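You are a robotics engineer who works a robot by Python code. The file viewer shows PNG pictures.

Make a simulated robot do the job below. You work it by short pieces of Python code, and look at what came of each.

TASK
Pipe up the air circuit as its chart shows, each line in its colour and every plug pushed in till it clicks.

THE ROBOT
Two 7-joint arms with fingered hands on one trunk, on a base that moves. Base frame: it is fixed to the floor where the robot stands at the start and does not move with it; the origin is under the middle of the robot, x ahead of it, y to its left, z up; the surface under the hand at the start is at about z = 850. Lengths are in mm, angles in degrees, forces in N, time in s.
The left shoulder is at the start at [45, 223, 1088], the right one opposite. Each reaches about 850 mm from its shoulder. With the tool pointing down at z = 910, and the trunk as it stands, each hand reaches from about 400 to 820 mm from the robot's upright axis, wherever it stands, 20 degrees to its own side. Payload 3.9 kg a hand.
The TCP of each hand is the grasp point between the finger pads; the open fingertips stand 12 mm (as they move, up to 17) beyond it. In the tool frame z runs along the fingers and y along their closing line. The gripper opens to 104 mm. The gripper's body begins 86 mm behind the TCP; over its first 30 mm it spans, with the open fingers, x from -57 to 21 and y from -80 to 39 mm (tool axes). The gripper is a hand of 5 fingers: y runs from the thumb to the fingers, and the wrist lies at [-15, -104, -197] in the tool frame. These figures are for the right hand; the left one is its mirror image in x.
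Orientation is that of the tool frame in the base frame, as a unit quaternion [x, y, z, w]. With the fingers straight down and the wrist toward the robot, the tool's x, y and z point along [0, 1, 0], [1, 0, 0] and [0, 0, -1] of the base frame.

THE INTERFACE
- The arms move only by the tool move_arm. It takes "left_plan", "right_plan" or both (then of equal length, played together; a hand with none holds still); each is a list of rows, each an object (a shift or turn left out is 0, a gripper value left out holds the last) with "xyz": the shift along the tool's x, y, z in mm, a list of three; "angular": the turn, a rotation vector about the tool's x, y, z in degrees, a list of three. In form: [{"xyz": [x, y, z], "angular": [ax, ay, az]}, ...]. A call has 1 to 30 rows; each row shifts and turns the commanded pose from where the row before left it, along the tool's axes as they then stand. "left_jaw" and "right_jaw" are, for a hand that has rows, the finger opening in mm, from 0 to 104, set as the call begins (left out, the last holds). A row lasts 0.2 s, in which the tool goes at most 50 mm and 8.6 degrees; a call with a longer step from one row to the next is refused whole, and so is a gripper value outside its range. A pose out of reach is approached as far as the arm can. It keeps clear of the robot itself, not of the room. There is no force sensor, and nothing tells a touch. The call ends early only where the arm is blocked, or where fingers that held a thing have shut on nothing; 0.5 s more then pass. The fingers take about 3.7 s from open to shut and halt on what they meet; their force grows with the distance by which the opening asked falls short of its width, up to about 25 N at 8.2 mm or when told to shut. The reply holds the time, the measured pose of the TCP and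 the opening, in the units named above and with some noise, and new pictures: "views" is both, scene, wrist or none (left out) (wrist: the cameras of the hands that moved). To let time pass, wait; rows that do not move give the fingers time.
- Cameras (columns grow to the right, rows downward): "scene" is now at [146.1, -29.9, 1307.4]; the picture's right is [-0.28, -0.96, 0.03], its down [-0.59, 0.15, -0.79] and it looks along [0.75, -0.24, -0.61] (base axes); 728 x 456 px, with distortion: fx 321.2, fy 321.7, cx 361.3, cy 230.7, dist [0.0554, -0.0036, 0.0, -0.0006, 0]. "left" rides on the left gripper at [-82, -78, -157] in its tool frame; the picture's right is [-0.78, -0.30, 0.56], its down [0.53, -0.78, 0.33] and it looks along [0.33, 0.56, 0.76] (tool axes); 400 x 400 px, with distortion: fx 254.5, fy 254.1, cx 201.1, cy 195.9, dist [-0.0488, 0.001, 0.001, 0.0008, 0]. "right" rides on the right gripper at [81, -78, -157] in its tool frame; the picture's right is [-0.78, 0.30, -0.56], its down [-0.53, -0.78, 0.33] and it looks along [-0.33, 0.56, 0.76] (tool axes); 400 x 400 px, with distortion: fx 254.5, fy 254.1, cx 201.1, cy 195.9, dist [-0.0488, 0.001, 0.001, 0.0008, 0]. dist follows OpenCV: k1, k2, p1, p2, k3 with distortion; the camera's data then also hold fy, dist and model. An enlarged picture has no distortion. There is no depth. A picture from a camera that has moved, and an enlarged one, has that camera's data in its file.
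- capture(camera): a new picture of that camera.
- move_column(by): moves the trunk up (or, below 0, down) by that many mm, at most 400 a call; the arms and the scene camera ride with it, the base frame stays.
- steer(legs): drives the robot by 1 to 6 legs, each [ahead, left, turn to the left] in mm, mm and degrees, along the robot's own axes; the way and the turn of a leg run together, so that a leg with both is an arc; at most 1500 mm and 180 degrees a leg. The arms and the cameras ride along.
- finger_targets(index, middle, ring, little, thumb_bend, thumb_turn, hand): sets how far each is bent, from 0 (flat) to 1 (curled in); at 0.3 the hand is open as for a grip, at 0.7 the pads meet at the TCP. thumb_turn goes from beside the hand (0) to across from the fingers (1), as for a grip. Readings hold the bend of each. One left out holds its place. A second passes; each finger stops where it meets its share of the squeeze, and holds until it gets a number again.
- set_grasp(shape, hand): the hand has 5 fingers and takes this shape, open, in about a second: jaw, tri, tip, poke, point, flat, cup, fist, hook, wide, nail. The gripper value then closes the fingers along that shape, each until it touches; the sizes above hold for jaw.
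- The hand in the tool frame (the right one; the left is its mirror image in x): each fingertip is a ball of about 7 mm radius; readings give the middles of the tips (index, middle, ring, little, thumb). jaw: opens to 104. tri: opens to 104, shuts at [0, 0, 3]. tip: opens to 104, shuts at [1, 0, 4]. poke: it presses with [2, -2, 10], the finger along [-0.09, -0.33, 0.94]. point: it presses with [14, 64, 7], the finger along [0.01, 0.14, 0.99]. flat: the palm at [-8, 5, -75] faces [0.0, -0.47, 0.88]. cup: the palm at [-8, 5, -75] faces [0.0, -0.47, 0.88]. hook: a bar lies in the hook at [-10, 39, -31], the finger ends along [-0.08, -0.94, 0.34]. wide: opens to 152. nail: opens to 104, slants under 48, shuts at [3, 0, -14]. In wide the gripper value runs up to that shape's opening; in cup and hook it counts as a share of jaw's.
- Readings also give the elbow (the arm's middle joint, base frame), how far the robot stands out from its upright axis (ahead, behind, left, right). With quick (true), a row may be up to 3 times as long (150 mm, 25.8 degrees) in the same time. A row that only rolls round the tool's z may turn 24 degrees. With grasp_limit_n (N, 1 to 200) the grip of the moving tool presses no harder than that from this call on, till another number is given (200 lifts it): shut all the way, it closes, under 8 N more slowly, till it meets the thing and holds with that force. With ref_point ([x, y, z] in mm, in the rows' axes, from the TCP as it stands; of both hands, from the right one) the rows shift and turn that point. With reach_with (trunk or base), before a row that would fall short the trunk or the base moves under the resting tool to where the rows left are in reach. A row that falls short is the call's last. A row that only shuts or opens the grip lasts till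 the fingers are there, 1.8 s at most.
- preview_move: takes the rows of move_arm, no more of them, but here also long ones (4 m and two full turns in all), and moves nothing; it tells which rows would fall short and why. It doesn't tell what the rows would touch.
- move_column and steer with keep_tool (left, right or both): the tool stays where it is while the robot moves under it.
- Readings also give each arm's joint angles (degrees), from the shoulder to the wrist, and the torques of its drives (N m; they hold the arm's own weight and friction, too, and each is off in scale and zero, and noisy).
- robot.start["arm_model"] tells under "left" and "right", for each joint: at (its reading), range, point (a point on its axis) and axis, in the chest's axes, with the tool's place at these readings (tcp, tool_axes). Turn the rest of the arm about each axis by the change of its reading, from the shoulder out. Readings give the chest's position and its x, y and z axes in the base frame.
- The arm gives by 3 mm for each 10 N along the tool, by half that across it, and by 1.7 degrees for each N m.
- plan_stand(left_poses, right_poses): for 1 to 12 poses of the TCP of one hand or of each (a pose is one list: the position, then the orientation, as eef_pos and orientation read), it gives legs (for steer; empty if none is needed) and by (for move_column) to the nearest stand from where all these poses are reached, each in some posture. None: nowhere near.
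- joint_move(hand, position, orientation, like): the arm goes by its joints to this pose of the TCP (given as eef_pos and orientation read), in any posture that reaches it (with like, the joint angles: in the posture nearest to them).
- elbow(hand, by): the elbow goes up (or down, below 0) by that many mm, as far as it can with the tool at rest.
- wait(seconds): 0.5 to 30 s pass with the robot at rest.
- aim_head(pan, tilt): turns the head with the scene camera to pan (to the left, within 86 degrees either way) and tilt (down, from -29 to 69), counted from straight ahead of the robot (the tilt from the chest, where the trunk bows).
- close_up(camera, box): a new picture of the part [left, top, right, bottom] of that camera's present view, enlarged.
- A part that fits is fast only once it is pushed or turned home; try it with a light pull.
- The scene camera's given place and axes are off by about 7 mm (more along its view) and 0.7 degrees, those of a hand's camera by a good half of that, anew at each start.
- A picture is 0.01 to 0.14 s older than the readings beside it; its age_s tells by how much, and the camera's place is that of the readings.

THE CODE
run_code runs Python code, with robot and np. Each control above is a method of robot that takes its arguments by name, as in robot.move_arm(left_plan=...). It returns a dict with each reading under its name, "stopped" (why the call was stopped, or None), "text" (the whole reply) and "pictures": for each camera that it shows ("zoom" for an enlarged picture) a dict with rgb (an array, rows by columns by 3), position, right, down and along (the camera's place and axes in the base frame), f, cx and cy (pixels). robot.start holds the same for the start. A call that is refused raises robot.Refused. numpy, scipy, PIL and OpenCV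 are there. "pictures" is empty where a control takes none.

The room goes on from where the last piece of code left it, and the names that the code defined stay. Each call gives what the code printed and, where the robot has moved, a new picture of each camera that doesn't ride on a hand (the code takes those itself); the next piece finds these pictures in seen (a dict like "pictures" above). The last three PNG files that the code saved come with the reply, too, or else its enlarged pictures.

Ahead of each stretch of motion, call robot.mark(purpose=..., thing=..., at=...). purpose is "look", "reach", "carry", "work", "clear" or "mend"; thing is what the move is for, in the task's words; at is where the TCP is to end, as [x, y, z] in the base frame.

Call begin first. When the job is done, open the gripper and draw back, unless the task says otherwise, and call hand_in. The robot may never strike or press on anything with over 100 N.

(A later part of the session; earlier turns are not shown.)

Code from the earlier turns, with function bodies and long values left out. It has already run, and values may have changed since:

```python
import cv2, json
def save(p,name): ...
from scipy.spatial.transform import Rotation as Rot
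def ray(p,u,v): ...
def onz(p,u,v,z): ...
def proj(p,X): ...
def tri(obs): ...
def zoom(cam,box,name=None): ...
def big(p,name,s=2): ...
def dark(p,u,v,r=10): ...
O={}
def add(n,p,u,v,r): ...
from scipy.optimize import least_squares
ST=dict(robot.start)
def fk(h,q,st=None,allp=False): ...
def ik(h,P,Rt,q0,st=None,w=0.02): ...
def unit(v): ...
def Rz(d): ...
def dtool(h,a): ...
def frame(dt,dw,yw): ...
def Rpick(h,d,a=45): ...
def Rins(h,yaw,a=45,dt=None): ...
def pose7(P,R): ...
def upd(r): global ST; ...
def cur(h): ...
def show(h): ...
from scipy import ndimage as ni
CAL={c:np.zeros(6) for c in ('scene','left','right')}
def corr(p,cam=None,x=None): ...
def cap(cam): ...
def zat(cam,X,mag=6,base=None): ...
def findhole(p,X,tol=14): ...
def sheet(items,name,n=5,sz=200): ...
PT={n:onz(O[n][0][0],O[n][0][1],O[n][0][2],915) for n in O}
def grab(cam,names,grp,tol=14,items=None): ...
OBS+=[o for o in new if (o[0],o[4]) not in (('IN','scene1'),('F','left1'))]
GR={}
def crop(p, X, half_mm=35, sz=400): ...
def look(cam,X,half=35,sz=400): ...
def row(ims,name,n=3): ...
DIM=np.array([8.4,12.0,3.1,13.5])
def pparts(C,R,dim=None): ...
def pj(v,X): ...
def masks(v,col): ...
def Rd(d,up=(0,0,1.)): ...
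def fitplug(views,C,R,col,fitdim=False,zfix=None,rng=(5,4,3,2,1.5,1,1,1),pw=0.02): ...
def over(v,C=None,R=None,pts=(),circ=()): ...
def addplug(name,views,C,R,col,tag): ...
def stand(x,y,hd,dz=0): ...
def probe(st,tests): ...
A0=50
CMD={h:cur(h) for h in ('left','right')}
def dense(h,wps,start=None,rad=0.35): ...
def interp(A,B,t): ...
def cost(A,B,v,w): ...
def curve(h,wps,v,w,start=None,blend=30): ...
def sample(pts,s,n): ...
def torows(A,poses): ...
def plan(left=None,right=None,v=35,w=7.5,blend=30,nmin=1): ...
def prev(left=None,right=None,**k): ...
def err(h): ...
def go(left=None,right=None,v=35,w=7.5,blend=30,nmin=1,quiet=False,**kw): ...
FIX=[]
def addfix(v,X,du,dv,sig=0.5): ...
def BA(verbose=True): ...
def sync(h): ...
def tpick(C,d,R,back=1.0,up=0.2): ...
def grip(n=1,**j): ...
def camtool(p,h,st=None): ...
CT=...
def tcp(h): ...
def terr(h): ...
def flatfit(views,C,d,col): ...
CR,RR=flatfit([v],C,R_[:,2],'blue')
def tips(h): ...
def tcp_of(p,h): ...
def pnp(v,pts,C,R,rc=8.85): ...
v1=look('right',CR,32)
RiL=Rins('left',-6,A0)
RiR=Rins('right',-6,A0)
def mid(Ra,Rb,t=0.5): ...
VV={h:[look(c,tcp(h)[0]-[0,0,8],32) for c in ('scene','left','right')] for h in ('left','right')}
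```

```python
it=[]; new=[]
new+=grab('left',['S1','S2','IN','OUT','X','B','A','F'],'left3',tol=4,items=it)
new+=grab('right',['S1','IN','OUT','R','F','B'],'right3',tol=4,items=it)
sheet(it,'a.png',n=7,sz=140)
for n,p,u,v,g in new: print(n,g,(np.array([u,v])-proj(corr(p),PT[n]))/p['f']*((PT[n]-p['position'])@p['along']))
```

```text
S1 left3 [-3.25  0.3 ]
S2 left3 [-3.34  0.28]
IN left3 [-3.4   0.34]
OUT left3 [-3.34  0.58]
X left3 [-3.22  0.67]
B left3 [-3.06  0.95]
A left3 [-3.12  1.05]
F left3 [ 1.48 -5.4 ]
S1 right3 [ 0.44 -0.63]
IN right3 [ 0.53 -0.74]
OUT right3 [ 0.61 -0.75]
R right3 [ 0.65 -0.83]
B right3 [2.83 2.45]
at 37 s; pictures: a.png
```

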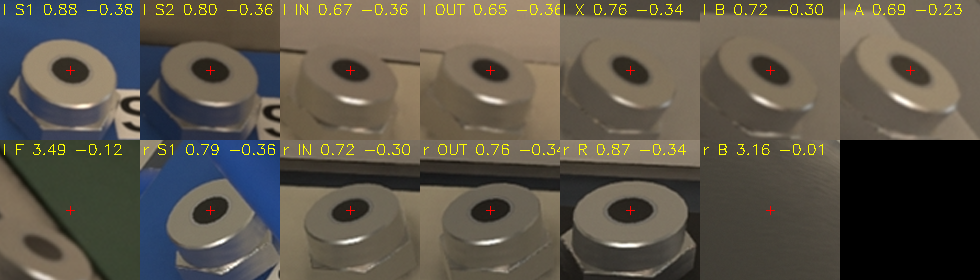

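```python
OBS+=[o for o in new if (o[0],o[4]) not in (('F','left3'),('B','right3'))]
import inspect
GS=np.array([.8,.8,.8,.12,.12,.12])
def BA(verbose=True):
    names=sorted({o[0] for o in OBS}); grps=sorted({o[4] for o in OBS}); cams=list(CAL)
    x0=np.r_[np.concatenate([CAL[c] for c in cams]),np.concatenate([PT[n] for n in names]),np.concatenate([GR.get(g,np.zeros(6)) for g in grps])]
    ci=np.array([cams.index(o[1]['cam']) for o in OBS]); pi=np.array([names.index(o[0]) for o in OBS]); gi=np.array([grps.index(o[4]) for o in OBS])
    Rs=[];Ps=[];ms=[]
    for n,p,u,v,g in OBS:
        c=corr(p,x=np.zeros(6)); R=np.c_[c['right'],c['down'],c['along']]; o,d=ray(c,u,v); Rs.append(R);Ps.append(o);ms.append(R.T@d)
    Rs=np.array(Rs);Ps=np.array(Ps);ms=np.array(ms); k=18+3*len(names); po=[names.index(n) for n in O]
    sg=np.array([[4,4,6,.6,.6,.6],[2.5,2.5,3.5,.3,.3,.3],[2.5,2.5,3.5,.3,.3,.3]])
    def res(x):
        C=x[:18].reshape(3,6); P=x[18:k].reshape(-1,3); G=x[k:].reshape(-1,6)
        e=C[ci]+G[gi]; c=np.einsum('nji,nj->ni',Rs,P[pi]-Ps)-e[:,:3]
        c=Rot.from_rotvec(-np.radians(e[:,3:])).apply(c); D=np.linalg.norm(c,axis=1,keepdims=True)
        return (c/D-ms)*D,C,G,P
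    def f(x):
        r,C,G,P=res(x); ex=[]
        for cam,X,m,s_ in FIX:
            e=C[cams.index(cam)]; c=cv2.Rodrigues(-np.radians(e[3:]))[0]@(X-e[:3]); ex+=list((c-m*np.linalg.norm(c))/s_)
        return np.r_[r.ravel()/0.15,(C/sg).ravel(),(G/GS).ravel(),ex,(P[po,2]-P[po,2].mean())/0.2]
    s=least_squares(f,x0,loss='soft_l1',f_scale=3); r,C,G,P=res(s.x); sd=np.sqrt(np.diag(np.linalg.inv(s.jac.T@s.jac)))
    for i,c in enumerate(cams): CAL[c]=C[i].copy()
    for i,n in enumerate(names): PT[n]=P[i].copy()
    for i,g in enumerate(grps): GR[g]=G[i].copy()
    if verbose:
        for i,c in enumerate(cams): print(c,C[i],sd[6*i:6*i+6])
        for i,n in enumerate(names): print(n,PT[n],sd[18+3*i:21+3*i])
        for i,g in enumerate(grps): print(g,G[i],'rms',np.sqrt((r[gi==i]**2).sum(1).mean()).round(2))
BA()
LOC={}; NG=[10]; PEND=[]
def corr(p,cam=None,x=None):
    cam=cam or p['cam']; x=CAL[cam]+p.get('loc',0) if x is None else x
    R=np.c_[p['right'],p['down'],p['along']]; U,_,V=np.linalg.svd(R); R=U@V
    q=dict(p); q['position']=p['position']+R@x[:3]; R2=R@cv2.Rodrigues(np.radians(x[3:6]))[0]
    q['right'],q['down'],q['along']=R2.T; return q
def tag(p,cam):
    p['cam']=cam
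    if cam in LOC and np.allclose(LOC[cam][0],p['position'],atol=1e-6): p['loc']=LOC[cam][1]
    return p
def cap(cam): return tag(robot.capture(camera=cam)['pictures'][cam],cam)
def zat(cam,X,mag=6,base=None):
    b=base or cap(cam); c=corr(b); rel=np.array(X)-c['position']
    if rel@c['along']<0.55*np.linalg.norm(rel): return None
    u,v=proj(c,X); H,W=b['rgb'].shape[:2]; w,h=W/mag/2,H/mag/2
    if not(3<u<W-3 and 3<v<H-3): return None
    u=np.clip(u,w,W-w); v=np.clip(v,h,H-h)
    return tag(zoom(cam,[u-w,v-h,u+w,v+h]),cam)
USED=set()
def localize(cam,skip=()):
    LOC.pop(cam,None); b=cap(cam); ob=[]
    for n in O:
        if n in USED or n in skip: continue
        p=zat(cam,PT[n],base=b)
        if p is None: continue
        try: u,v,a,d=findhole(p,PT[n],5.5)
        except Exception: continue
        if 0.35<a<1.6 and d<-0.19 and np.isfinite(u): ob.append((n,p,u,v))
    def rs(x,ob): return np.array([(proj(corr(p,x=CAL[cam]+x),PT[n])-[u,v])/p['f']*((PT[n]-p['position'])@p['along']) for n,p,u,v in ob])
    while ob:
        s=least_squares(lambda x:np.r_[rs(x,ob).ravel()/0.12,x/GS/1.2],np.zeros(6),loss='soft_l1',f_scale=3); r=np.linalg.norm(rs(s.x,ob),axis=1)
        if r.max()<0.45: break
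        ob.pop(int(r.argmax()))
    if not ob: print(cam,'not localized'); return False
    LOC[cam]=(b['position'],s.x); NG[0]+=1; PEND.append([o+(cam+str(NG[0]),) for o in ob])
    print(cam,[o[0] for o in ob],s.x,'res',r.max().round(2)); return True
def score(views,C,R,col):
    sc=0
    for v in views:
        if v is None: continue
        m=masks(v,col)[0]; im=np.zeros(m.shape,np.uint8); cv2.fillConvexPoly(im,cv2.convexHull(pj(v,pparts(C,R)[0]).astype(np.float32)).round().astype(np.int32),1)
        e=m&~ni.binary_erosion(m); D=ni.distance_transform_edt(~((im>0)&~ni.binary_erosion(im>0))); sc+=np.exp(-D[e]**2/3).sum()
    return sc
import io,contextlib
def fitheld(views,C,d,col,rolls=(0,20,40),R=None):
    out=[]
    with contextlib.redirect_stdout(io.StringIO()):
        for ro in rolls:
            c,r=fitplug(views,C,(Rd(d) if R is None else R)@Rz(ro),col,pw=0.05); out.append((score(views,c,r,col),c,r))
    s,c,r=max(out,key=lambda o:o[0]); print('held C',c,'d',r[:,2].round(3).tolist(),'tilt',np.degrees(np.arccos(-r[2,2])).round(1),'tip',c+r[:,2]*(DIM[1]+DIM[3]),'scores',[int(o[0]) for o in out]); return c,r
for c in CAL: localize(c)
INH={}; ims=[]
for h in ('left','right'):
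    p,R=CMD[h]; C=p+R@[0,-2,3]; vs=[look(c,C-[0,0,5],32) for c in CAL]; C,R_=fitheld(vs,C,[0,0,-1],'blue'); ims+=[over(v,C,R_) for v in vs]
    INH[h]=(R.T@(C-p),R.T@R_); print(INH[h][0],INH[h][1][:,2])
row(ims,'a.png')
```

```text
scene [ 0.59  4.88  2.02  0.32 -0.79 -1.14] [1.23 1.01 1.16 0.11 0.13 0.11]
left [ 3.19 -0.9  -0.9   0.21 -0.14  0.01] [0.61 0.54 0.95 0.1  0.12 0.11]
right [-0.86 -1.74 -4.   -0.14 -0.26 -0.14] [0.58 0.58 0.94 0.11 0.11 0.1 ]
A [ 643.46 -245.23  907.96] [0.93 0.64 0.76]
B [ 649.71 -183.51  907.91] [0.89 0.6  0.76]
F [ 759.62 -289.97  907.87] [1.22 0.79 0.79]
IN [789.25   6.72 907.86] [1.19 0.77 0.79]
OUT [783.27 -53.05 907.85] [1.16 0.72 0.79]
P [661.92 -61.02 907.9 ] [0.89 0.6  0.77]
R [ 772.72 -159.56  907.84] [1.16 0.71 0.79]
S1 [657.69  77.26 907.94] [0.89 0.7  0.75]
S2 [707.39  72.25 907.89] [1.01 0.75 0.77]
X [ 656.03 -120.76  907.86] [0.88 0.59 0.75]
b2L [464.56 127.91 859.01] [0.76 0.72 0.87]
b2R [ 421.87 -296.59  859.63] [0.76 0.67 0.84]
left0 [ 0.17  0.1   0.3   0.03 -0.07  0.09] rms 0.04
left1 [-0.61 -0.3  -0.77 -0.02 -0.05 -0.05] rms 0.05
left2 [ 0.04 -0.04  0.    0.    0.   -0.  ] rms 0.0
left3 [ 1.01 -0.27  0.48  0.05  0.12 -0.04] rms 0.05
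right0 [ 0.16 -0.03 -0.14 -0.01  0.04  0.02] rms 0.02
right1 [-0.48  0.2  -0.53 -0.03 -0.07 -0.02] rms 0.05
right2 [-0.35 -0.56  0.04  0.05 -0.03  0.01] rms 0.02
right3 [-0.18  0.17  0.42 -0.02 -0.04 -0.01] rms 0.03
scene0 [ 0.17  0.24 -0.08  0.02 -0.03 -0.02] rms 0.04
scene1 [-0.15 -0.06  0.12 -0.    0.   -0.02] rms 0.04
scene ['S2', 'S1', 'IN', 'OUT', 'P', 'R'] [-0.11 -0.08 -0.08 -0.01 -0.   -0.03] res 0.03
left ['S2', 'S1', 'IN', 'OUT', 'R', 'X', 'B', 'A'] [ 1.27 -0.11  0.31  0.07  0.09 -0.04] res 0.08
right ['S2', 'S1', 'IN', 'OUT', 'P', 'R', 'A'] [-0.85  0.38  0.62  0.01  0.04  0.03] res 0.06
held C [492.94 105.74 986.53] d [-0.016, -0.015, -1.0] tilt 1.3 tip [492.53 105.36 961.59] scores [486, 490, 497]
[-0.08 -7.06  5.49] [ 0.76 -0.02  0.65]
held C [519.38 -85.42 988.06] d [-0.041, -0.032, -0.999] tilt 3.0 tip [518.35 -86.23 963.14] scores [420, 420, 448]
[ 1.46 -0.62  4.76] [-0.79 -0.04  0.62]
at 37 s; pictures: a.png
```

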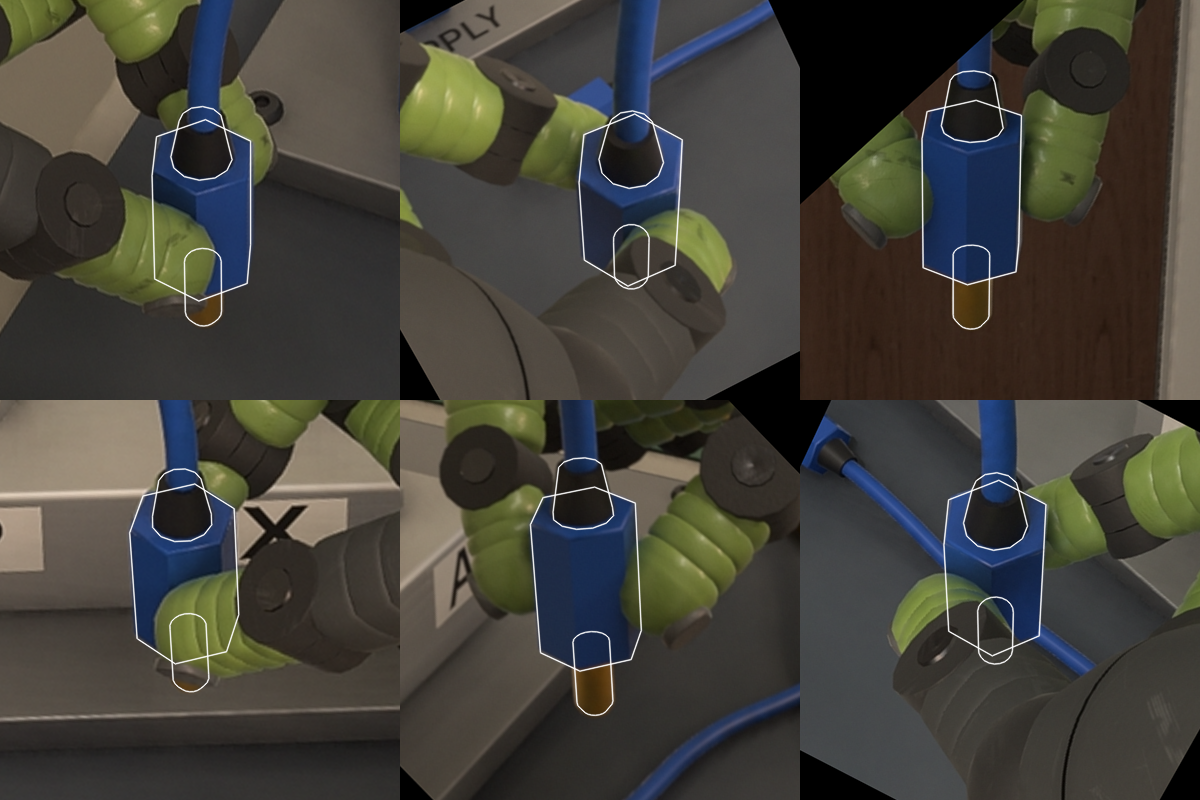

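```python
def basepose(): x,y,t=ST['robot x, y, heading']; return np.array([x,y,0.]),Rz(t)
def drive(legs,**kw):
    p0,R0_=basepose(); r=upd(robot.steer(legs=legs,**kw)); p1,R1_=basepose(); print('base',ST['robot x, y, heading'])
    for h in CMD:
        if kw.get('keep_tool') not in (h,'both'): CMD[h]=(R1_@R0_.T@(CMD[h][0]-p0)+p1,R1_@R0_.T@CMD[h][1])
        print(h,terr(h))
    return r
def ptarget(h,tip,yaw):
    c,Rp=INH[h]; R=Rins(h,yaw,dt=Rp[:,2]); return np.array(tip)-R@(c+Rp[:,2]*(DIM[1]+DIM[3])),R
def measure(h,col,cams=('scene','left','right'),port=None,rolls=(0,15,-15)):
    p,R=CMD[h]; C=p+R@INH[h][0]; vs=[look(c,C-[0,0,12],32) for c in cams]
    C,R_=fitheld(vs,C,None,col,rolls=rolls,R=R@INH[h][1]); INH[h]=(R.T@(C-p),R.T@R_); tip=C+R_[:,2]*(DIM[1]+DIM[3])
    print(h,'in hand',INH[h][0],INH[h][1][:,2],'' if port is None else ('tip-port',tip-PT[port]))
    return [over(v,C,R_,pts=[PT[port]] if port else []) for v in vs]
drive([[150,-12,-6]])
tl=ptarget('left',PT['S2']+[0,0,8],-6); tr=ptarget('right',PT['IN']+[0,0,8],-10)
r=prev(left=[(tl[0]+[0,0,25],tl[1]),tl],right=[(tr[0]+[0,0,25],tr[1]),tr])
```

```text
base [146.3, -16.1, -6.2]
left [ 0.07 -4.08 -0.57 -0.31 -0.09 -0.09]
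right [ 0.44 -6.9  -0.44 -0.11 -0.15 -0.09]
8 every row is in reach
left fingertips at the last pose, as now bent (base frame): [[722.0, 65.0, 943.0], [717.0, 121.0, 976.0], [718.0, 137.0, 968.0], [718.0, 148.0, 962.0], [697.0, 70.0, 943.0]]
right fingertips at the last pose, as now bent (base frame): [[803.0, -1.0, 941.0], [777.0, -53.0, 972.0], [774.0, -69.0, 963.0], [770.0, -79.0, 957.0], [779.0, 2.0, 941.0]]
at 39 s; pictures: scene
```

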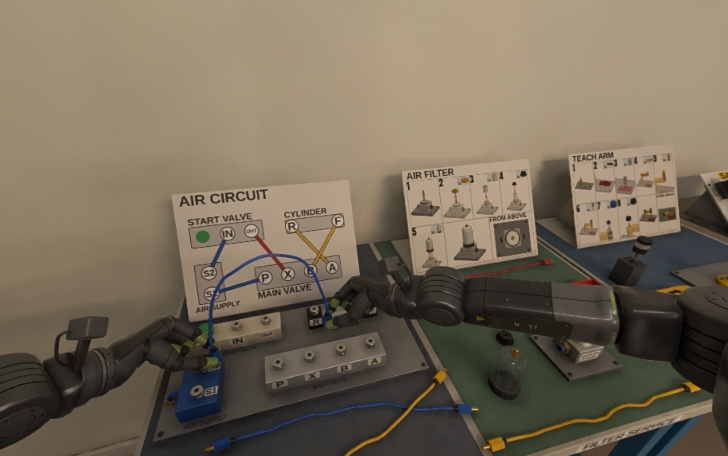

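```python
def tcp(h):
    p=cap(h); c=corr(p,x=np.zeros(6)+p.get('loc',0)); R=np.c_[c['right'],c['down'],c['along']]@CT[h][1].T; return c['position']-R@CT[h][0],R
for c in CAL: localize(c)
for h in CMD: print(terr(h)); CMD[h]=tcp(h); measure(h,'blue')
tl=ptarget('left',PT['S2']+[0,0,8],-6); tr=ptarget('right',PT['IN']+[0,0,8],-10)
go(left=[(tl[0]+[0,0,25],tl[1]),tl],right=[(tr[0]+[0,0,25],tr[1]),tr],v=25)
for c in CAL: localize(c)
row(measure('left','blue',port='S2')+measure('right','blue',port='IN'),'a.png'); row([cap('left'),cap('right')],'b.png')
show('left');show('right')
```

```text
scene ['S1', 'IN', 'OUT', 'P', 'R', 'X', 'B', 'A'] [-0.37 -0.16  0.74 -0.01  0.   -0.04] res 0.06
left ['OUT', 'P', 'R', 'F', 'X', 'B', 'A'] [ 0.14 -0.55  0.93 -0.07 -0.    0.01] res 0.13
right ['S2', 'S1', 'IN', 'P', 'X'] [-1.41 -0.38  1.17 -0.    0.02  0.13] res 0.07
[ 0.56 -4.51 -0.99 -0.27 -0.04 -0.1 ]
held C [649.02  32.53 986.72] d [-0.015, -0.004, -1.0] tilt 0.9 tip [648.65  32.44 961.77] scores [425, 438, 425]
left in hand [-1.06 -6.03  4.85] [ 0.77 -0.02  0.64] 
[ 1.15 -5.18 -0.74 -0.05 -0.1  -0.2 ]
held C [ 655.08 -161.04  987.93] d [-0.046, -0.01, -0.999] tilt 2.7 tip [ 653.94 -161.29  963.01] scores [348, 349, 365]
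right in hand [ 1.79 -0.1   4.2 ] [-0.77 -0.05  0.63] 
left at [713.7, 76.6, 944.4] err [-0.12  0.6   1.16 -0.18 -0.07  0.28] w 7.3 q [70.1, 54.9, -90.6, 91.4, 100.0, -14.1, 37.2]
right at [787.0, 3.2, 943.0] err [-1.53  0.81  0.92 -0.08  0.07  0.14] w 9.5 q [69.0, 14.8, -85.0, 66.1, -135.4, 22.0, -88.4]
scene ['S2', 'S1', 'IN', 'OUT', 'P', 'X', 'B', 'A'] [-0.45  0.14  0.67 -0.01  0.01 -0.05] res 0.12
left ['S1', 'P', 'R', 'X'] [ 0.52  0.02  1.09 -0.04 -0.02 -0.01] res 0.09
right ['S2'] [ 1.02  0.05  0.33  0.01  0.08 -0.05] res 0.02
held C [708.22  73.35 940.89] d [-0.069, 0.003, -0.998] tilt 4.0 tip [706.48  73.44 916.  ] scores [501, 502, 499]
left in hand [-0.34 -5.33  3.92] [ 0.76 -0.08  0.64] ('tip-port', array([-0.91,  1.18,  8.11]))
held C [789.22   6.86 940.23] d [0.015, 0.008, -1.0] tilt 1.0 tip [789.59   7.07 915.28] scores [245, 234, 234]
right in hand [ 1.43 -0.19  4.67] [-0.77 -0.03  0.64] ('tip-port', array([0.34, 0.35, 7.42]))
left pos [713.7, 76.6, 944.4] w 7.3 q [70.1, 54.9, -90.6, 91.4, 100.0, -14.1, 37.2] 
  tips [[-1.7, 7.7, 4.8], [9.0, -3.7, -58.9], [25.8, -4.5, -65.9], [36.9, -5.0, -70.0], [-2.4, -16.4, 3.0]] bend [0.67, 1.0, 1.0, 1.0, 0.62, 1.0] 
  tq [15.91, 1.53, 6.99, 1.58, 0.04, 0.97, -0.11] elbow [401.4, 435.6, 1153.3]
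right pos [787.0, 3.2, 943.0] w 9.5 q [69.0, 14.8, -85.0, 66.1, -135.4, 22.0, -88.4] 
  tips [[1.0, 12.1, 3.9], [-7.9, -3.9, -59.4], [-25.1, -3.9, -66.1], [-35.9, -6.7, -71.1], [1.6, -13.3, 2.3]] bend [0.65, 1.0, 1.0, 1.0, 0.65, 1.0] 
  tq [25.99, -1.03, 6.9, 1.94, -0.41, -0.73, 0.02] elbow [427.4, -337.3, 1104.4]
at 43 s; pictures: scene, a.png, b.png
```

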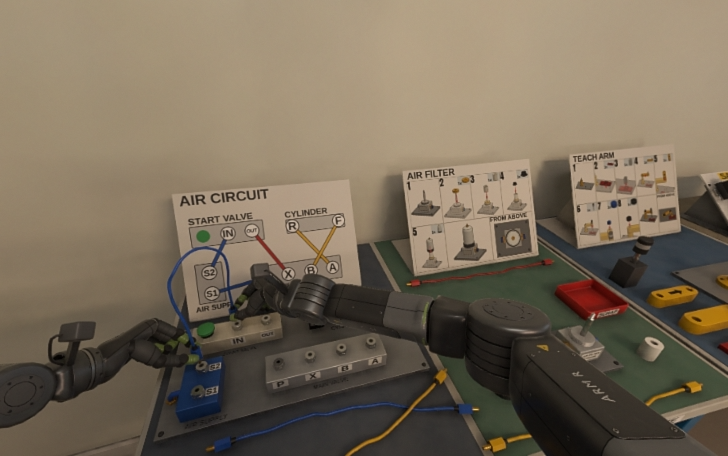

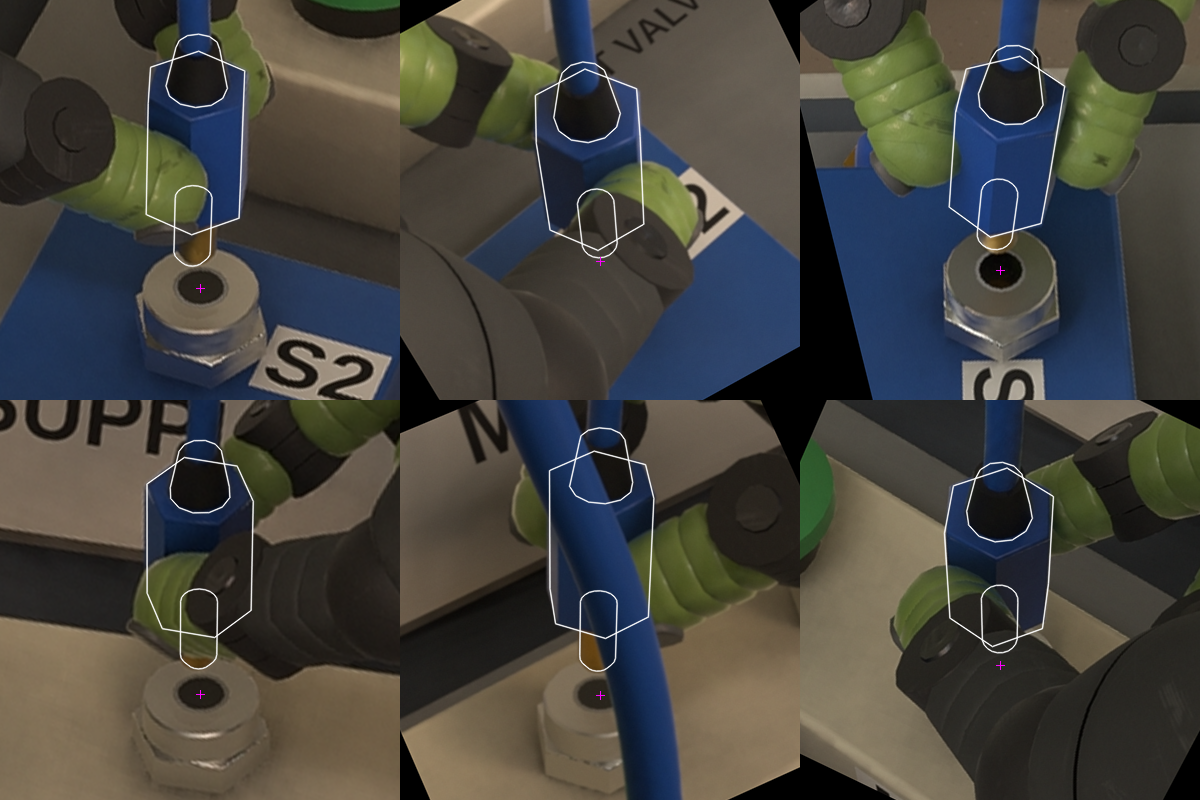

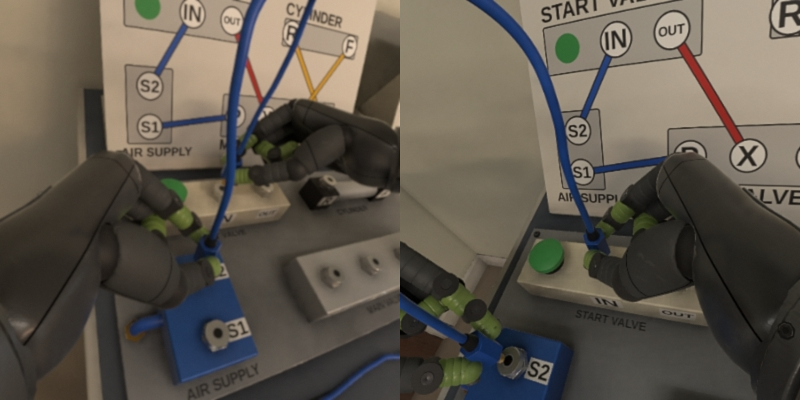

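```python
def wrench(h,tq0,tq1=None):
    q=np.array(ST[h+'_joint angles'],float); p,R=fk(h,q); J=np.array([(fk(h,q+np.eye(7)[i]*0.01)[0]-p)/np.radians(0.01)/1000 for i in range(7)])
    dt=np.array(ST[h+'_joint torques'] if tq1 is None else tq1)-tq0; W=1/np.array([1,1,.6,.6,.25,.25,.1])
    return np.linalg.lstsq(J*W[:,None],dt*W,rcond=None)[0]
robot.mark(purpose='work',thing='push the blue plugs into S2 and IN',at=ptarget('left',PT['S2']-[0,0,13],-6)[0].tolist())
INH['left']=(INH['left'][0]+CMD['left'][1].T@[0,-0.45,0],INH['left'][1])
TQ={h:np.array(ST[h+'_joint torques']) for h in CMD}
go(left=[ptarget('left',PT['S2']+[0,0,3],-6),ptarget('left',PT['S2']+[0,0,-6],-6)],right=[ptarget('right',PT['IN']+[0,0,3],-10),ptarget('right',PT['IN']+[0,0,-6],-10)],v=3,w=2.5,blend=1)
USED|={'S2','IN'}
for h in CMD: print(h,wrench(h,TQ[h]))
for c in CAL: localize(c)
SAVE=dict(INH)
row(measure('left','blue',port='S2')+measure('right','blue',port='IN'),'a.png')
row([look(c,PT['OUT']+[0,0,10],45) for c in ('scene','left')],'b.png')
```

```text
left at [711.7, 76.0, 932.4] err [-1.12  0.63  2.84 -0.04  0.14  0.23] w 6.4 q [67.6, 54.7, -90.7, 91.3, 97.7, -9.4, 35.6]
right at [788.1, 3.7, 929.3] err [-0.49  1.44  0.59  0.09 -0.17  0.07] w 9.1 q [68.5, 13.9, -85.9, 64.0, -134.3, 20.9, -89.3]
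left [-0.24  0.63 -2.15]
right [-3.65 -0.56 -2.91]
scene ['S1', 'OUT', 'P', 'X', 'B', 'A'] [-0.94  0.36  0.04  0.03  0.06 -0.06] res 0.21
left ['OUT', 'P', 'F', 'X'] [-0.55  0.13  0.48 -0.19  0.02 -0.83] res 0.44
right not localized
held C [708.35  72.81 928.42] d [-0.027, 0.019, -0.999] tilt 1.9 tip [707.69  73.27 903.48] scores [474, 481, 475]
left in hand [-1.35 -4.26  2.81] [ 0.77 -0.11  0.63] ('tip-port', array([ 0.29,  1.01, -4.41]))
held C [791.36   7.44 926.46] d [-0.113, -0.054, -0.992] tilt 7.2 tip [788.54   6.09 901.71] scores [332, 331, 335]
right in hand [1.8  1.75 5.77] [-0.81 -0.14  0.58] ('tip-port', array([-0.71, -0.63, -6.16]))
at 45 s; pictures: scene, a.png, b.png
```

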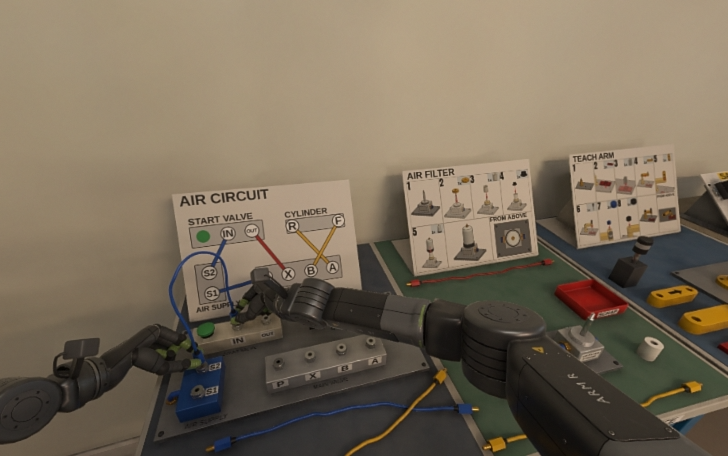

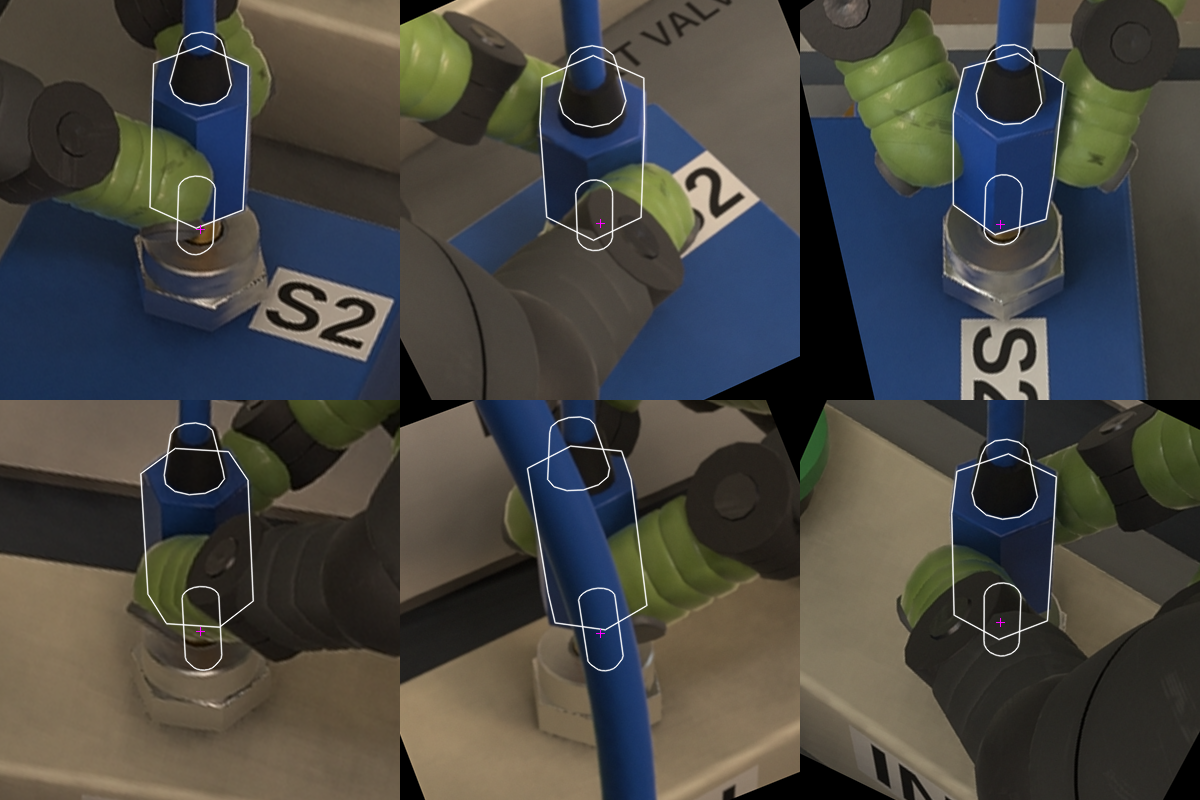

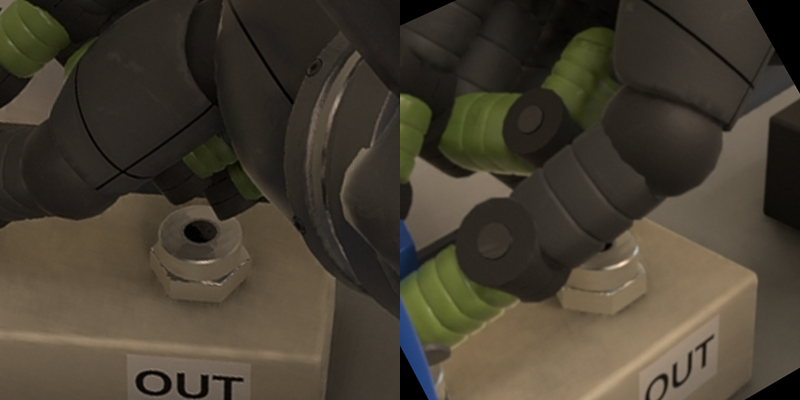

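```python
INH.update(SAVE)
def rel(h,d): return [(CMD[h][0]+np.array(d,float),CMD[h][1])]
go(left=rel('left',[0,0,-9.5]),right=rel('right',[0,0,-9]),v=3)
for h in CMD: print(h,wrench(h,TQ[h]),terr(h)); show(h)
def seat(port,cams=('scene','left','right'),gap=0,half=28):
    C=PT[port]+[0,0,DIM[1]+gap]; out=[]
    for c in cams:
        v=look(c,PT[port]+[0,0,8],half)
        if v is None: out.append(np.zeros((400,400,3),np.uint8)); continue
        out.append(over(v,pts=[C+[0,0,DIM[1]],PT[port]]))
    return out
localize('scene')
row(seat('S2')+seat('IN'),'a.png')
```

```text
left at [713.7, 76.5, 926.6] err [ 0.88  1.13  6.54 -0.23 -0.03  0.22] w 5.1 q [65.5, 54.2, -88.7, 90.3, 99.9, -9.5, 32.2]
right at [788.4, 3.9, 925.0] err [-0.19  1.64  5.29  0.32 -0.44  0.05] w 8.0 q [68.0, 13.4, -86.1, 62.7, -134.2, 19.7, -89.7]
left [ 0.9   0.3  -8.65] [ 1.56  2.18  6.02 -0.2  -0.08  0.2 ]
left pos [713.7, 76.5, 926.6] w 5.1 q [65.5, 54.2, -88.7, 90.3, 99.9, -9.5, 32.2] 
  tips [[-1.6, 7.0, 4.9], [9.0, -3.7, -58.9], [25.8, -4.5, -65.9], [36.9, -5.0, -70.0], [-2.2, -15.4, 2.3]] bend [0.68, 1.0, 1.0, 1.0, 0.62, 1.0] 
  tq [11.63, 2.09, 3.21, 0.15, -0.52, -0.29, -0.48] elbow [400.8, 434.3, 1134.5]
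right [-4.69  0.2  -8.36] [ 0.76 -0.62  6.6   0.24 -0.36 -0.02]
right pos [788.4, 3.9, 925.0] w 8.0 q [68.0, 13.4, -86.1, 62.7, -134.2, 19.7, -89.7] 
  tips [[1.5, 11.8, 4.2], [-8.2, -2.9, -57.7], [-25.1, -3.9, -66.1], [-35.9, -6.7, -71.1], [2.6, -10.6, 2.2]] bend [0.65, 1.0, 1.0, 1.0, 0.66, 1.0] 
  tq [17.5, -0.29, 2.65, 1.77, -0.2, 0.34, -0.31] elbow [428.3, -332.1, 1103.6]
scene ['S1', 'OUT', 'P', 'R', 'X', 'B', 'A'] [ 0.17  0.77  0.24  0.06 -0.03 -0.04] res 0.4
at 46 s; pictures: scene, a.png
```

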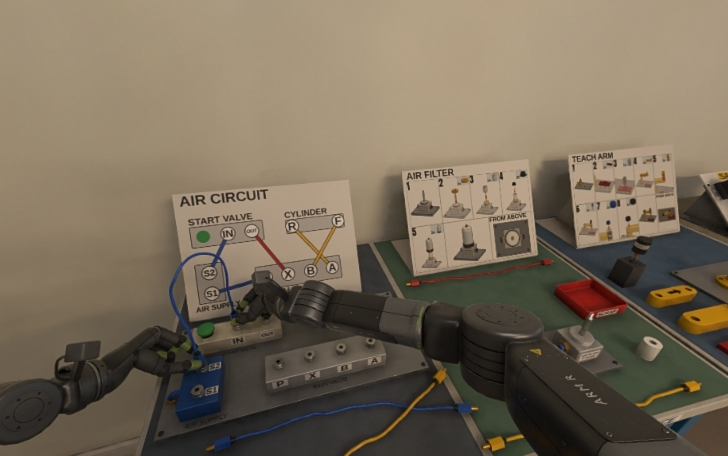

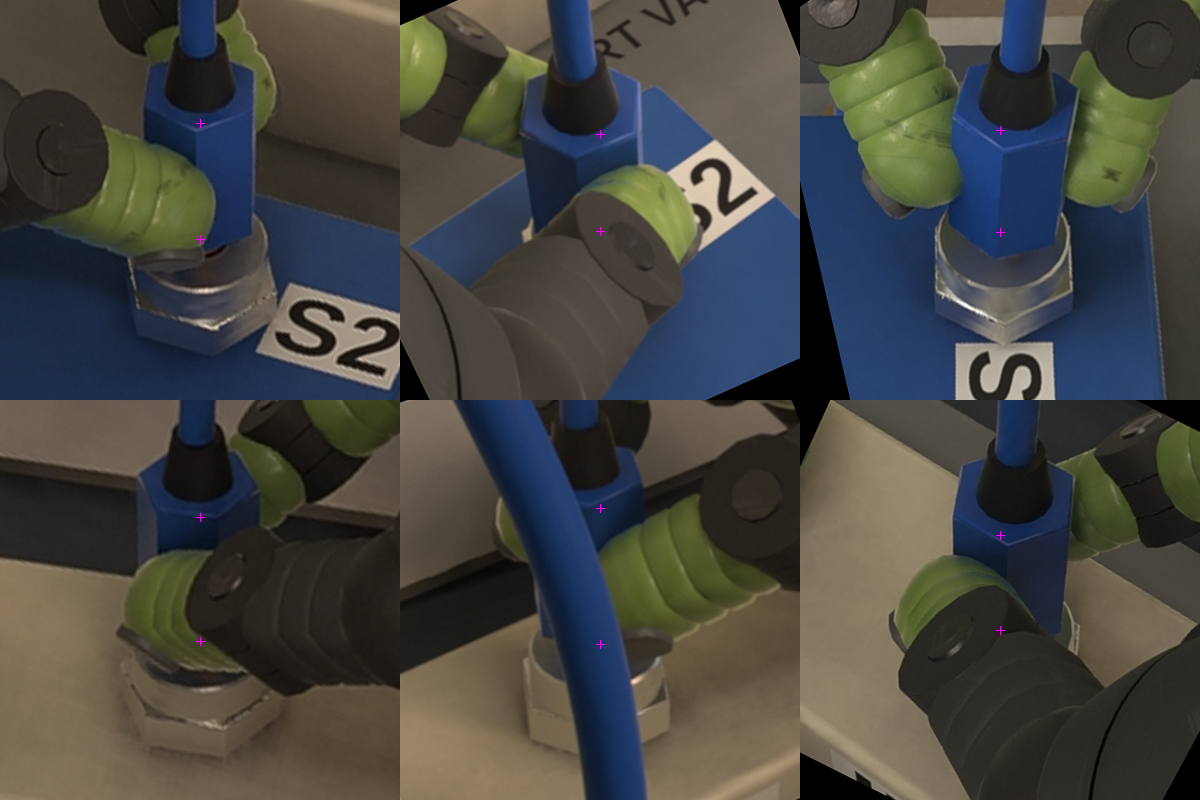

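```python
go(left=rel('left',[-1.0,-1.6,-5]),right=rel('right',[-0.8,0.8,-5]),v=3)
for h in CMD: print(h,wrench(h,TQ[h]),terr(h)); show(h)
localize('scene')
row(seat('S2')+seat('IN'),'a.png')
```

```text
left at [712.7, 76.9, 923.7] err [ 0.88  3.13  8.64 -0.36 -0.22  0.39] w 5.2 q [65.3, 54.0, -88.8, 90.2, 99.5, -9.0, 32.5]
right at [786.9, 3.6, 922.1] err [-0.89  0.54  7.39  0.41 -0.63  0.23] w 8.0 q [67.5, 13.4, -85.8, 62.5, -135.1, 19.4, -89.5]
left [  0.8   -2.19 -13.61] [ 2.15  4.14  8.62 -0.38 -0.26  0.43]
left pos [712.7, 76.9, 923.7] w 5.2 q [65.3, 54.0, -88.8, 90.2, 99.5, -9.0, 32.5] 
  tips [[-1.1, 6.6, 4.6], [9.0, -3.7, -58.9], [25.8, -4.5, -65.9], [36.9, -5.0, -70.0], [-2.2, -15.4, 2.3]] bend [0.68, 1.0, 1.0, 1.0, 0.62, 1.0] 
  tq [9.76, 0.91, 0.34, 0.52, -0.76, -1.0, -0.55] elbow [401.5, 432.1, 1134.6]
right [ -6.03   1.65 -13.17] [ 0.95 -0.65  8.93  0.24 -0.62  0.03]
right pos [786.9, 3.6, 922.1] w 8.0 q [67.5, 13.4, -85.8, 62.5, -135.1, 19.4, -89.5] 
  tips [[1.5, 11.8, 4.2], [-8.2, -2.9, -57.7], [-25.1, -3.9, -66.1], [-35.9, -6.7, -71.1], [2.6, -10.6, 2.2]] bend [0.65, 1.0, 1.0, 1.0, 0.66, 1.0] 
  tq [13.46, -0.86, 0.56, 1.75, -0.07, 0.85, -0.51] elbow [424.4, -331.8, 1097.4]
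scene ['S1', 'OUT', 'P', 'X', 'B'] [-0.75  0.74 -0.19  0.06  0.06 -0.03] res 0.19
at 47 s; pictures: scene, a.png
```

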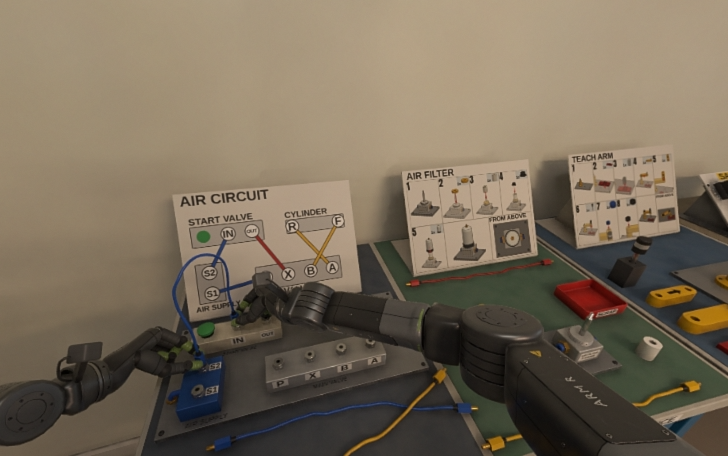

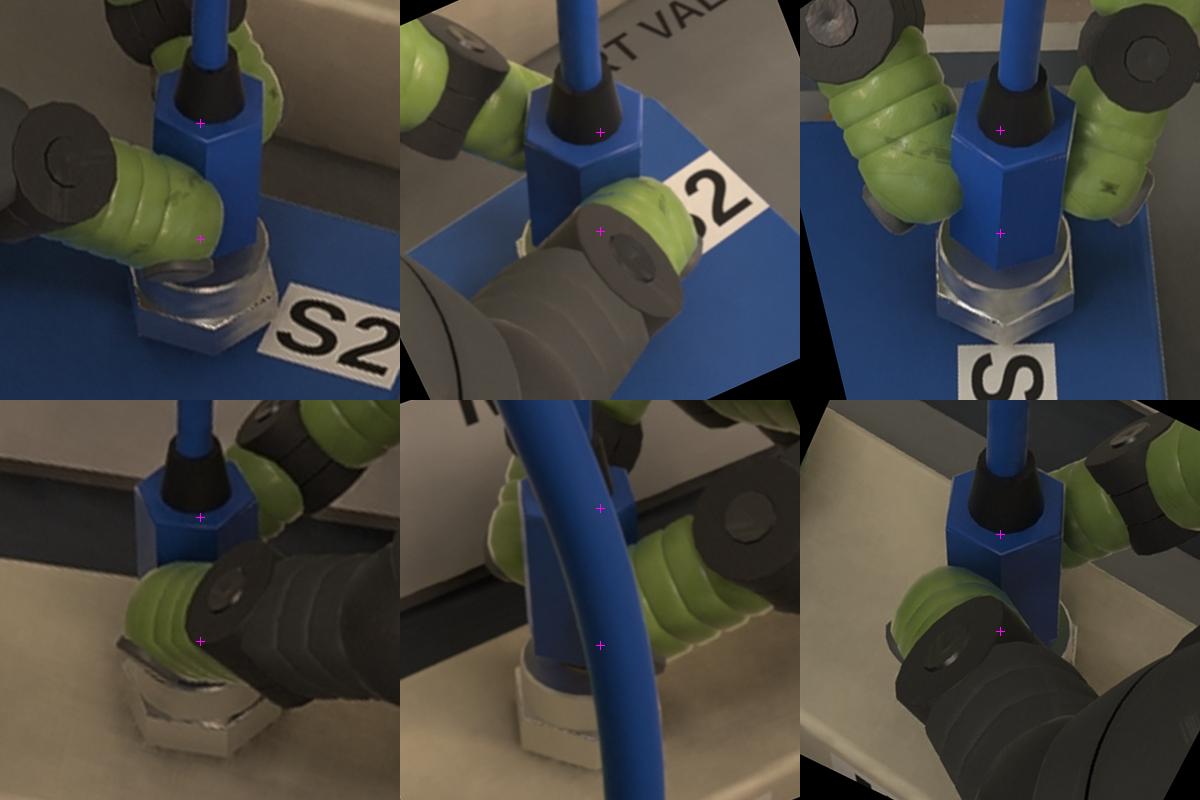

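```python
def gapfit(port,col,cams=('scene',),g0=3):
    vs=[look(c,PT[port]+[0,0,10],28) for c in cams]; best=[]
    with contextlib.redirect_stdout(io.StringIO()):
        for v in vs:
            m=masks(v,col)[0]; e=m&~ni.binary_erosion(m); D=ni.distance_transform_edt(~e); sc=[]
            for g in np.arange(-1,12,0.25):
                for ro in range(0,60,4):
                    for dx in np.arange(-2.4,2.5,0.4):
                        a=np.radians(ro+np.arange(7)*60); ring=np.c_[DIM[0]*np.cos(a),DIM[0]*np.sin(a),0*a]
                        P=np.concatenate([ring[i]+np.linspace(0,1,8)[:,None]*(ring[i+1]-ring[i]) for i in range(6) if (ring[i]+ring[i+1])@v['along']>0])
                        q=pj(v,P+PT[port]+[0,0,g+2*DIM[1]]+dx*v['right']); sc.append((np.exp(-D[q[:,1].round().astype(int),q[:,0].round().astype(int)]**2/4).mean(),g,ro,dx))
            best.append(np.array(max(sc)))
    print(port,'score,gap,roll,dx',best)
gapfit('S2','blue',('scene','right')); gapfit('IN','blue',('scene','right'))
go(left=rel('left',[-0.6,0.5,-5]),right=rel('right',[-0.8,0,-5]),v=3)
for h in CMD: print(h,wrench(h,TQ[h]),terr(h)); show(h)
localize('scene')
gapfit('S2','blue',('scene','right')); gapfit('IN','blue',('scene','right'))
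row(seat('S2')+seat('IN'),'a.png')
```

```text
S2 score,gap,roll,dx [array([0.51, 1.75, 8.  , 1.2 ]), array([0.52, 2.25, 8.  , 2.  ])]
IN score,gap,roll,dx [array([ 0.54,  3.75, 24.  , -0.8 ]), array([ 0.49,  5.25, 20.  ,  1.2 ])]
left at [712.2, 75.6, 921.3] err [ 0.98  1.33 11.24 -0.55 -0.32  0.52] w 5.2 q [64.1, 53.8, -87.8, 89.9, 100.4, -8.9, 30.9]
right at [787.3, 3.6, 919.4] err [ 0.31  0.54  9.69  0.45 -0.68 -0.06] w 8.0 q [67.1, 13.2, -85.7, 62.1, -135.5, 19.0, -89.5]
left [ -0.56  -1.48 -14.95] [ 2.29  2.5   9.58 -0.42 -0.39  0.42]
left pos [712.2, 75.6, 921.3] w 5.2 q [64.1, 53.8, -87.8, 89.9, 100.4, -8.9, 30.9] 
  tips [[-1.1, 6.6, 4.6], [9.0, -3.7, -58.9], [25.8, -4.5, -65.9], [36.9, -5.0, -70.0], [-2.2, -15.4, 2.3]] bend [0.68, 1.0, 1.0, 1.0, 0.62, 1.0] 
  tq [7.56, 1.01, 0.11, 0.26, -0.6, -1.51, -0.7] elbow [396.3, 432.1, 1130.7]
right [ -4.6    3.07 -15.86] [ 0.28 -0.13 11.46  0.24 -0.82  0.04]
right pos [787.3, 3.6, 919.4] w 8.0 q [67.1, 13.2, -85.7, 62.1, -135.5, 19.0, -89.5] 
  tips [[1.1, 12.1, 5.2], [-8.2, -2.9, -57.7], [-25.1, -3.9, -66.1], [-35.9, -6.7, -71.1], [2.6, -10.6, 2.2]] bend [0.65, 1.0, 1.0, 1.0, 0.66, 1.0] 
  tq [11.89, -1.08, -0.29, 1.19, 0.12, 1.07, -0.53] elbow [425.5, -331.4, 1095.6]
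scene ['S1', 'P', 'X', 'B'] [-0.17  0.14  0.23  0.01 -0.01 -0.04] res 0.11
S2 score,gap,roll,dx [array([ 0.59, -1.  ,  8.  ,  0.4 ]), array([ 0.57,  0.75, 12.  , -0.4 ])]
IN score,gap,roll,dx [array([ 0.56, -0.5 , 28.  , -0.4 ]), array([ 0.55,  1.  , 24.  , -0.  ])]
at 48 s; pictures: scene, a.png
```

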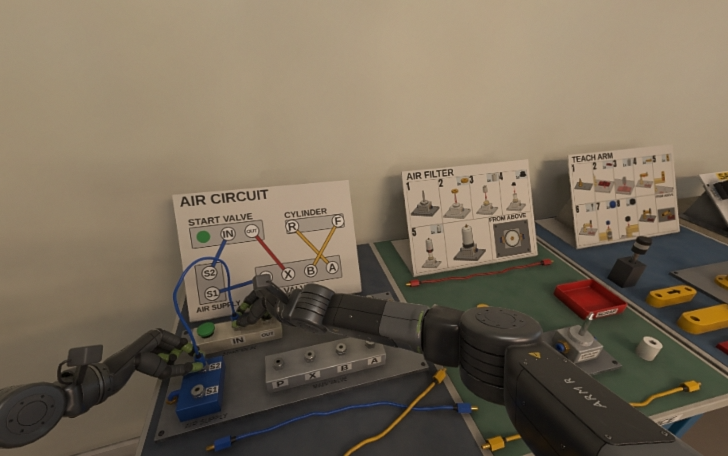

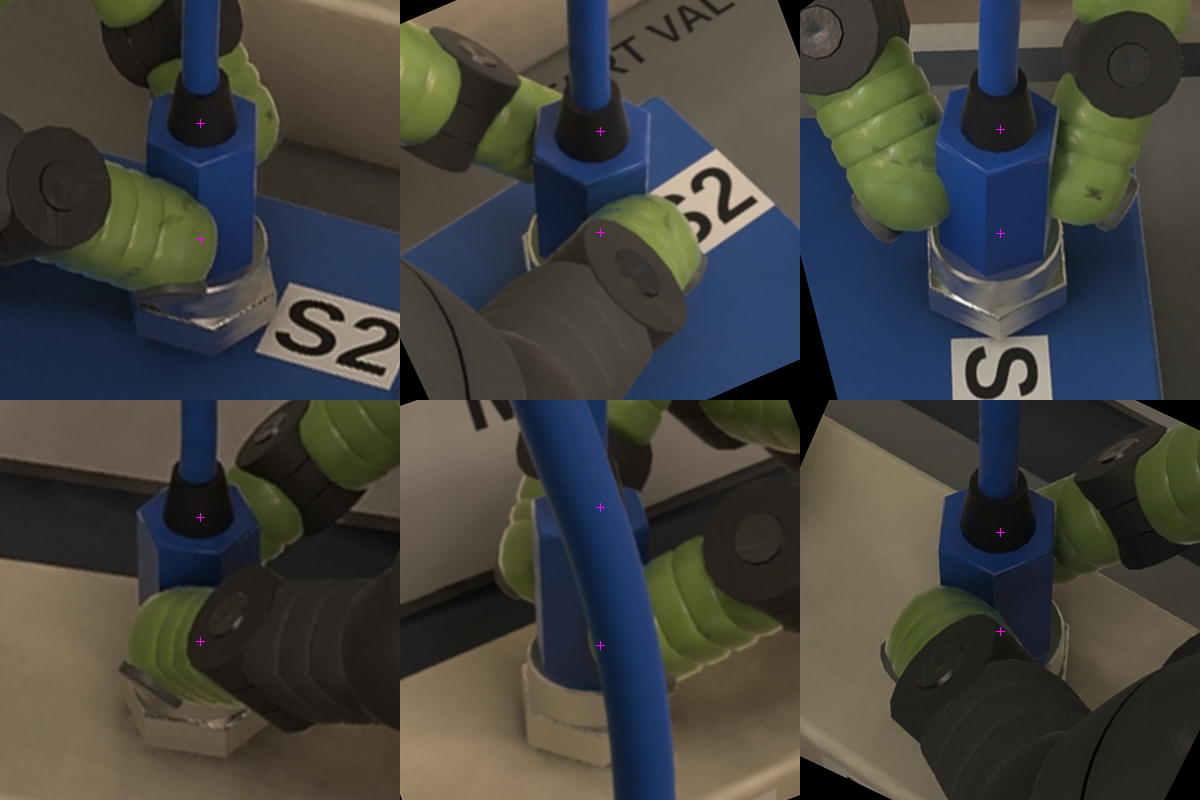

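```python
robot.mark(purpose='work',thing='light pull on the blue plugs in S2 and IN',at=(CMD['left'][0]+[0,0,15]).tolist())
go(left=rel('left',[1.6,1.2,14.5]),right=rel('right',[1.0,-0.6,15.5]),v=6)
for h in CMD: print(h,wrench(h,TQ[h]),terr(h))
localize('scene')
gapfit('S2','blue',('scene','right')); gapfit('IN','blue',('scene','right'))
row(seat('S2')+seat('IN'),'a.png')
```

```text
left at [712.6, 76.0, 922.3] err [-0.22  0.53 -2.26  0.05  0.28 -0.01] w 4.6 q [65.6, 54.3, -89.0, 90.8, 98.6, -9.7, 33.3]
right at [788.2, 3.6, 921.3] err [ 0.21  1.14 -3.91 -0.13  0.18 -0.05] w 7.6 q [67.8, 13.6, -85.7, 63.5, -135.0, 20.8, -89.3]
left [1.53 2.44 1.63] [ 0.95  0.8  -1.93  0.18  0.22 -0.07]
right [-4.44 -3.67  7.34] [-0.4  -0.09 -3.64 -0.11  0.08 -0.08]
scene ['S1', 'OUT', 'P', 'X', 'B'] [-0.59  1.43 -1.    0.12  0.05 -0.  ] res 0.34
S2 score,gap,roll,dx [array([ 0.57, -1.  ,  8.  , -0.  ]), array([ 0.55, -1.  ,  8.  , -0.4 ])]
IN score,gap,roll,dx [array([ 0.5 , -0.75, 28.  , -0.  ]), array([ 0.49, -1.  , 32.  ,  0.4 ])]
at 49 s; pictures: scene, a.png
```

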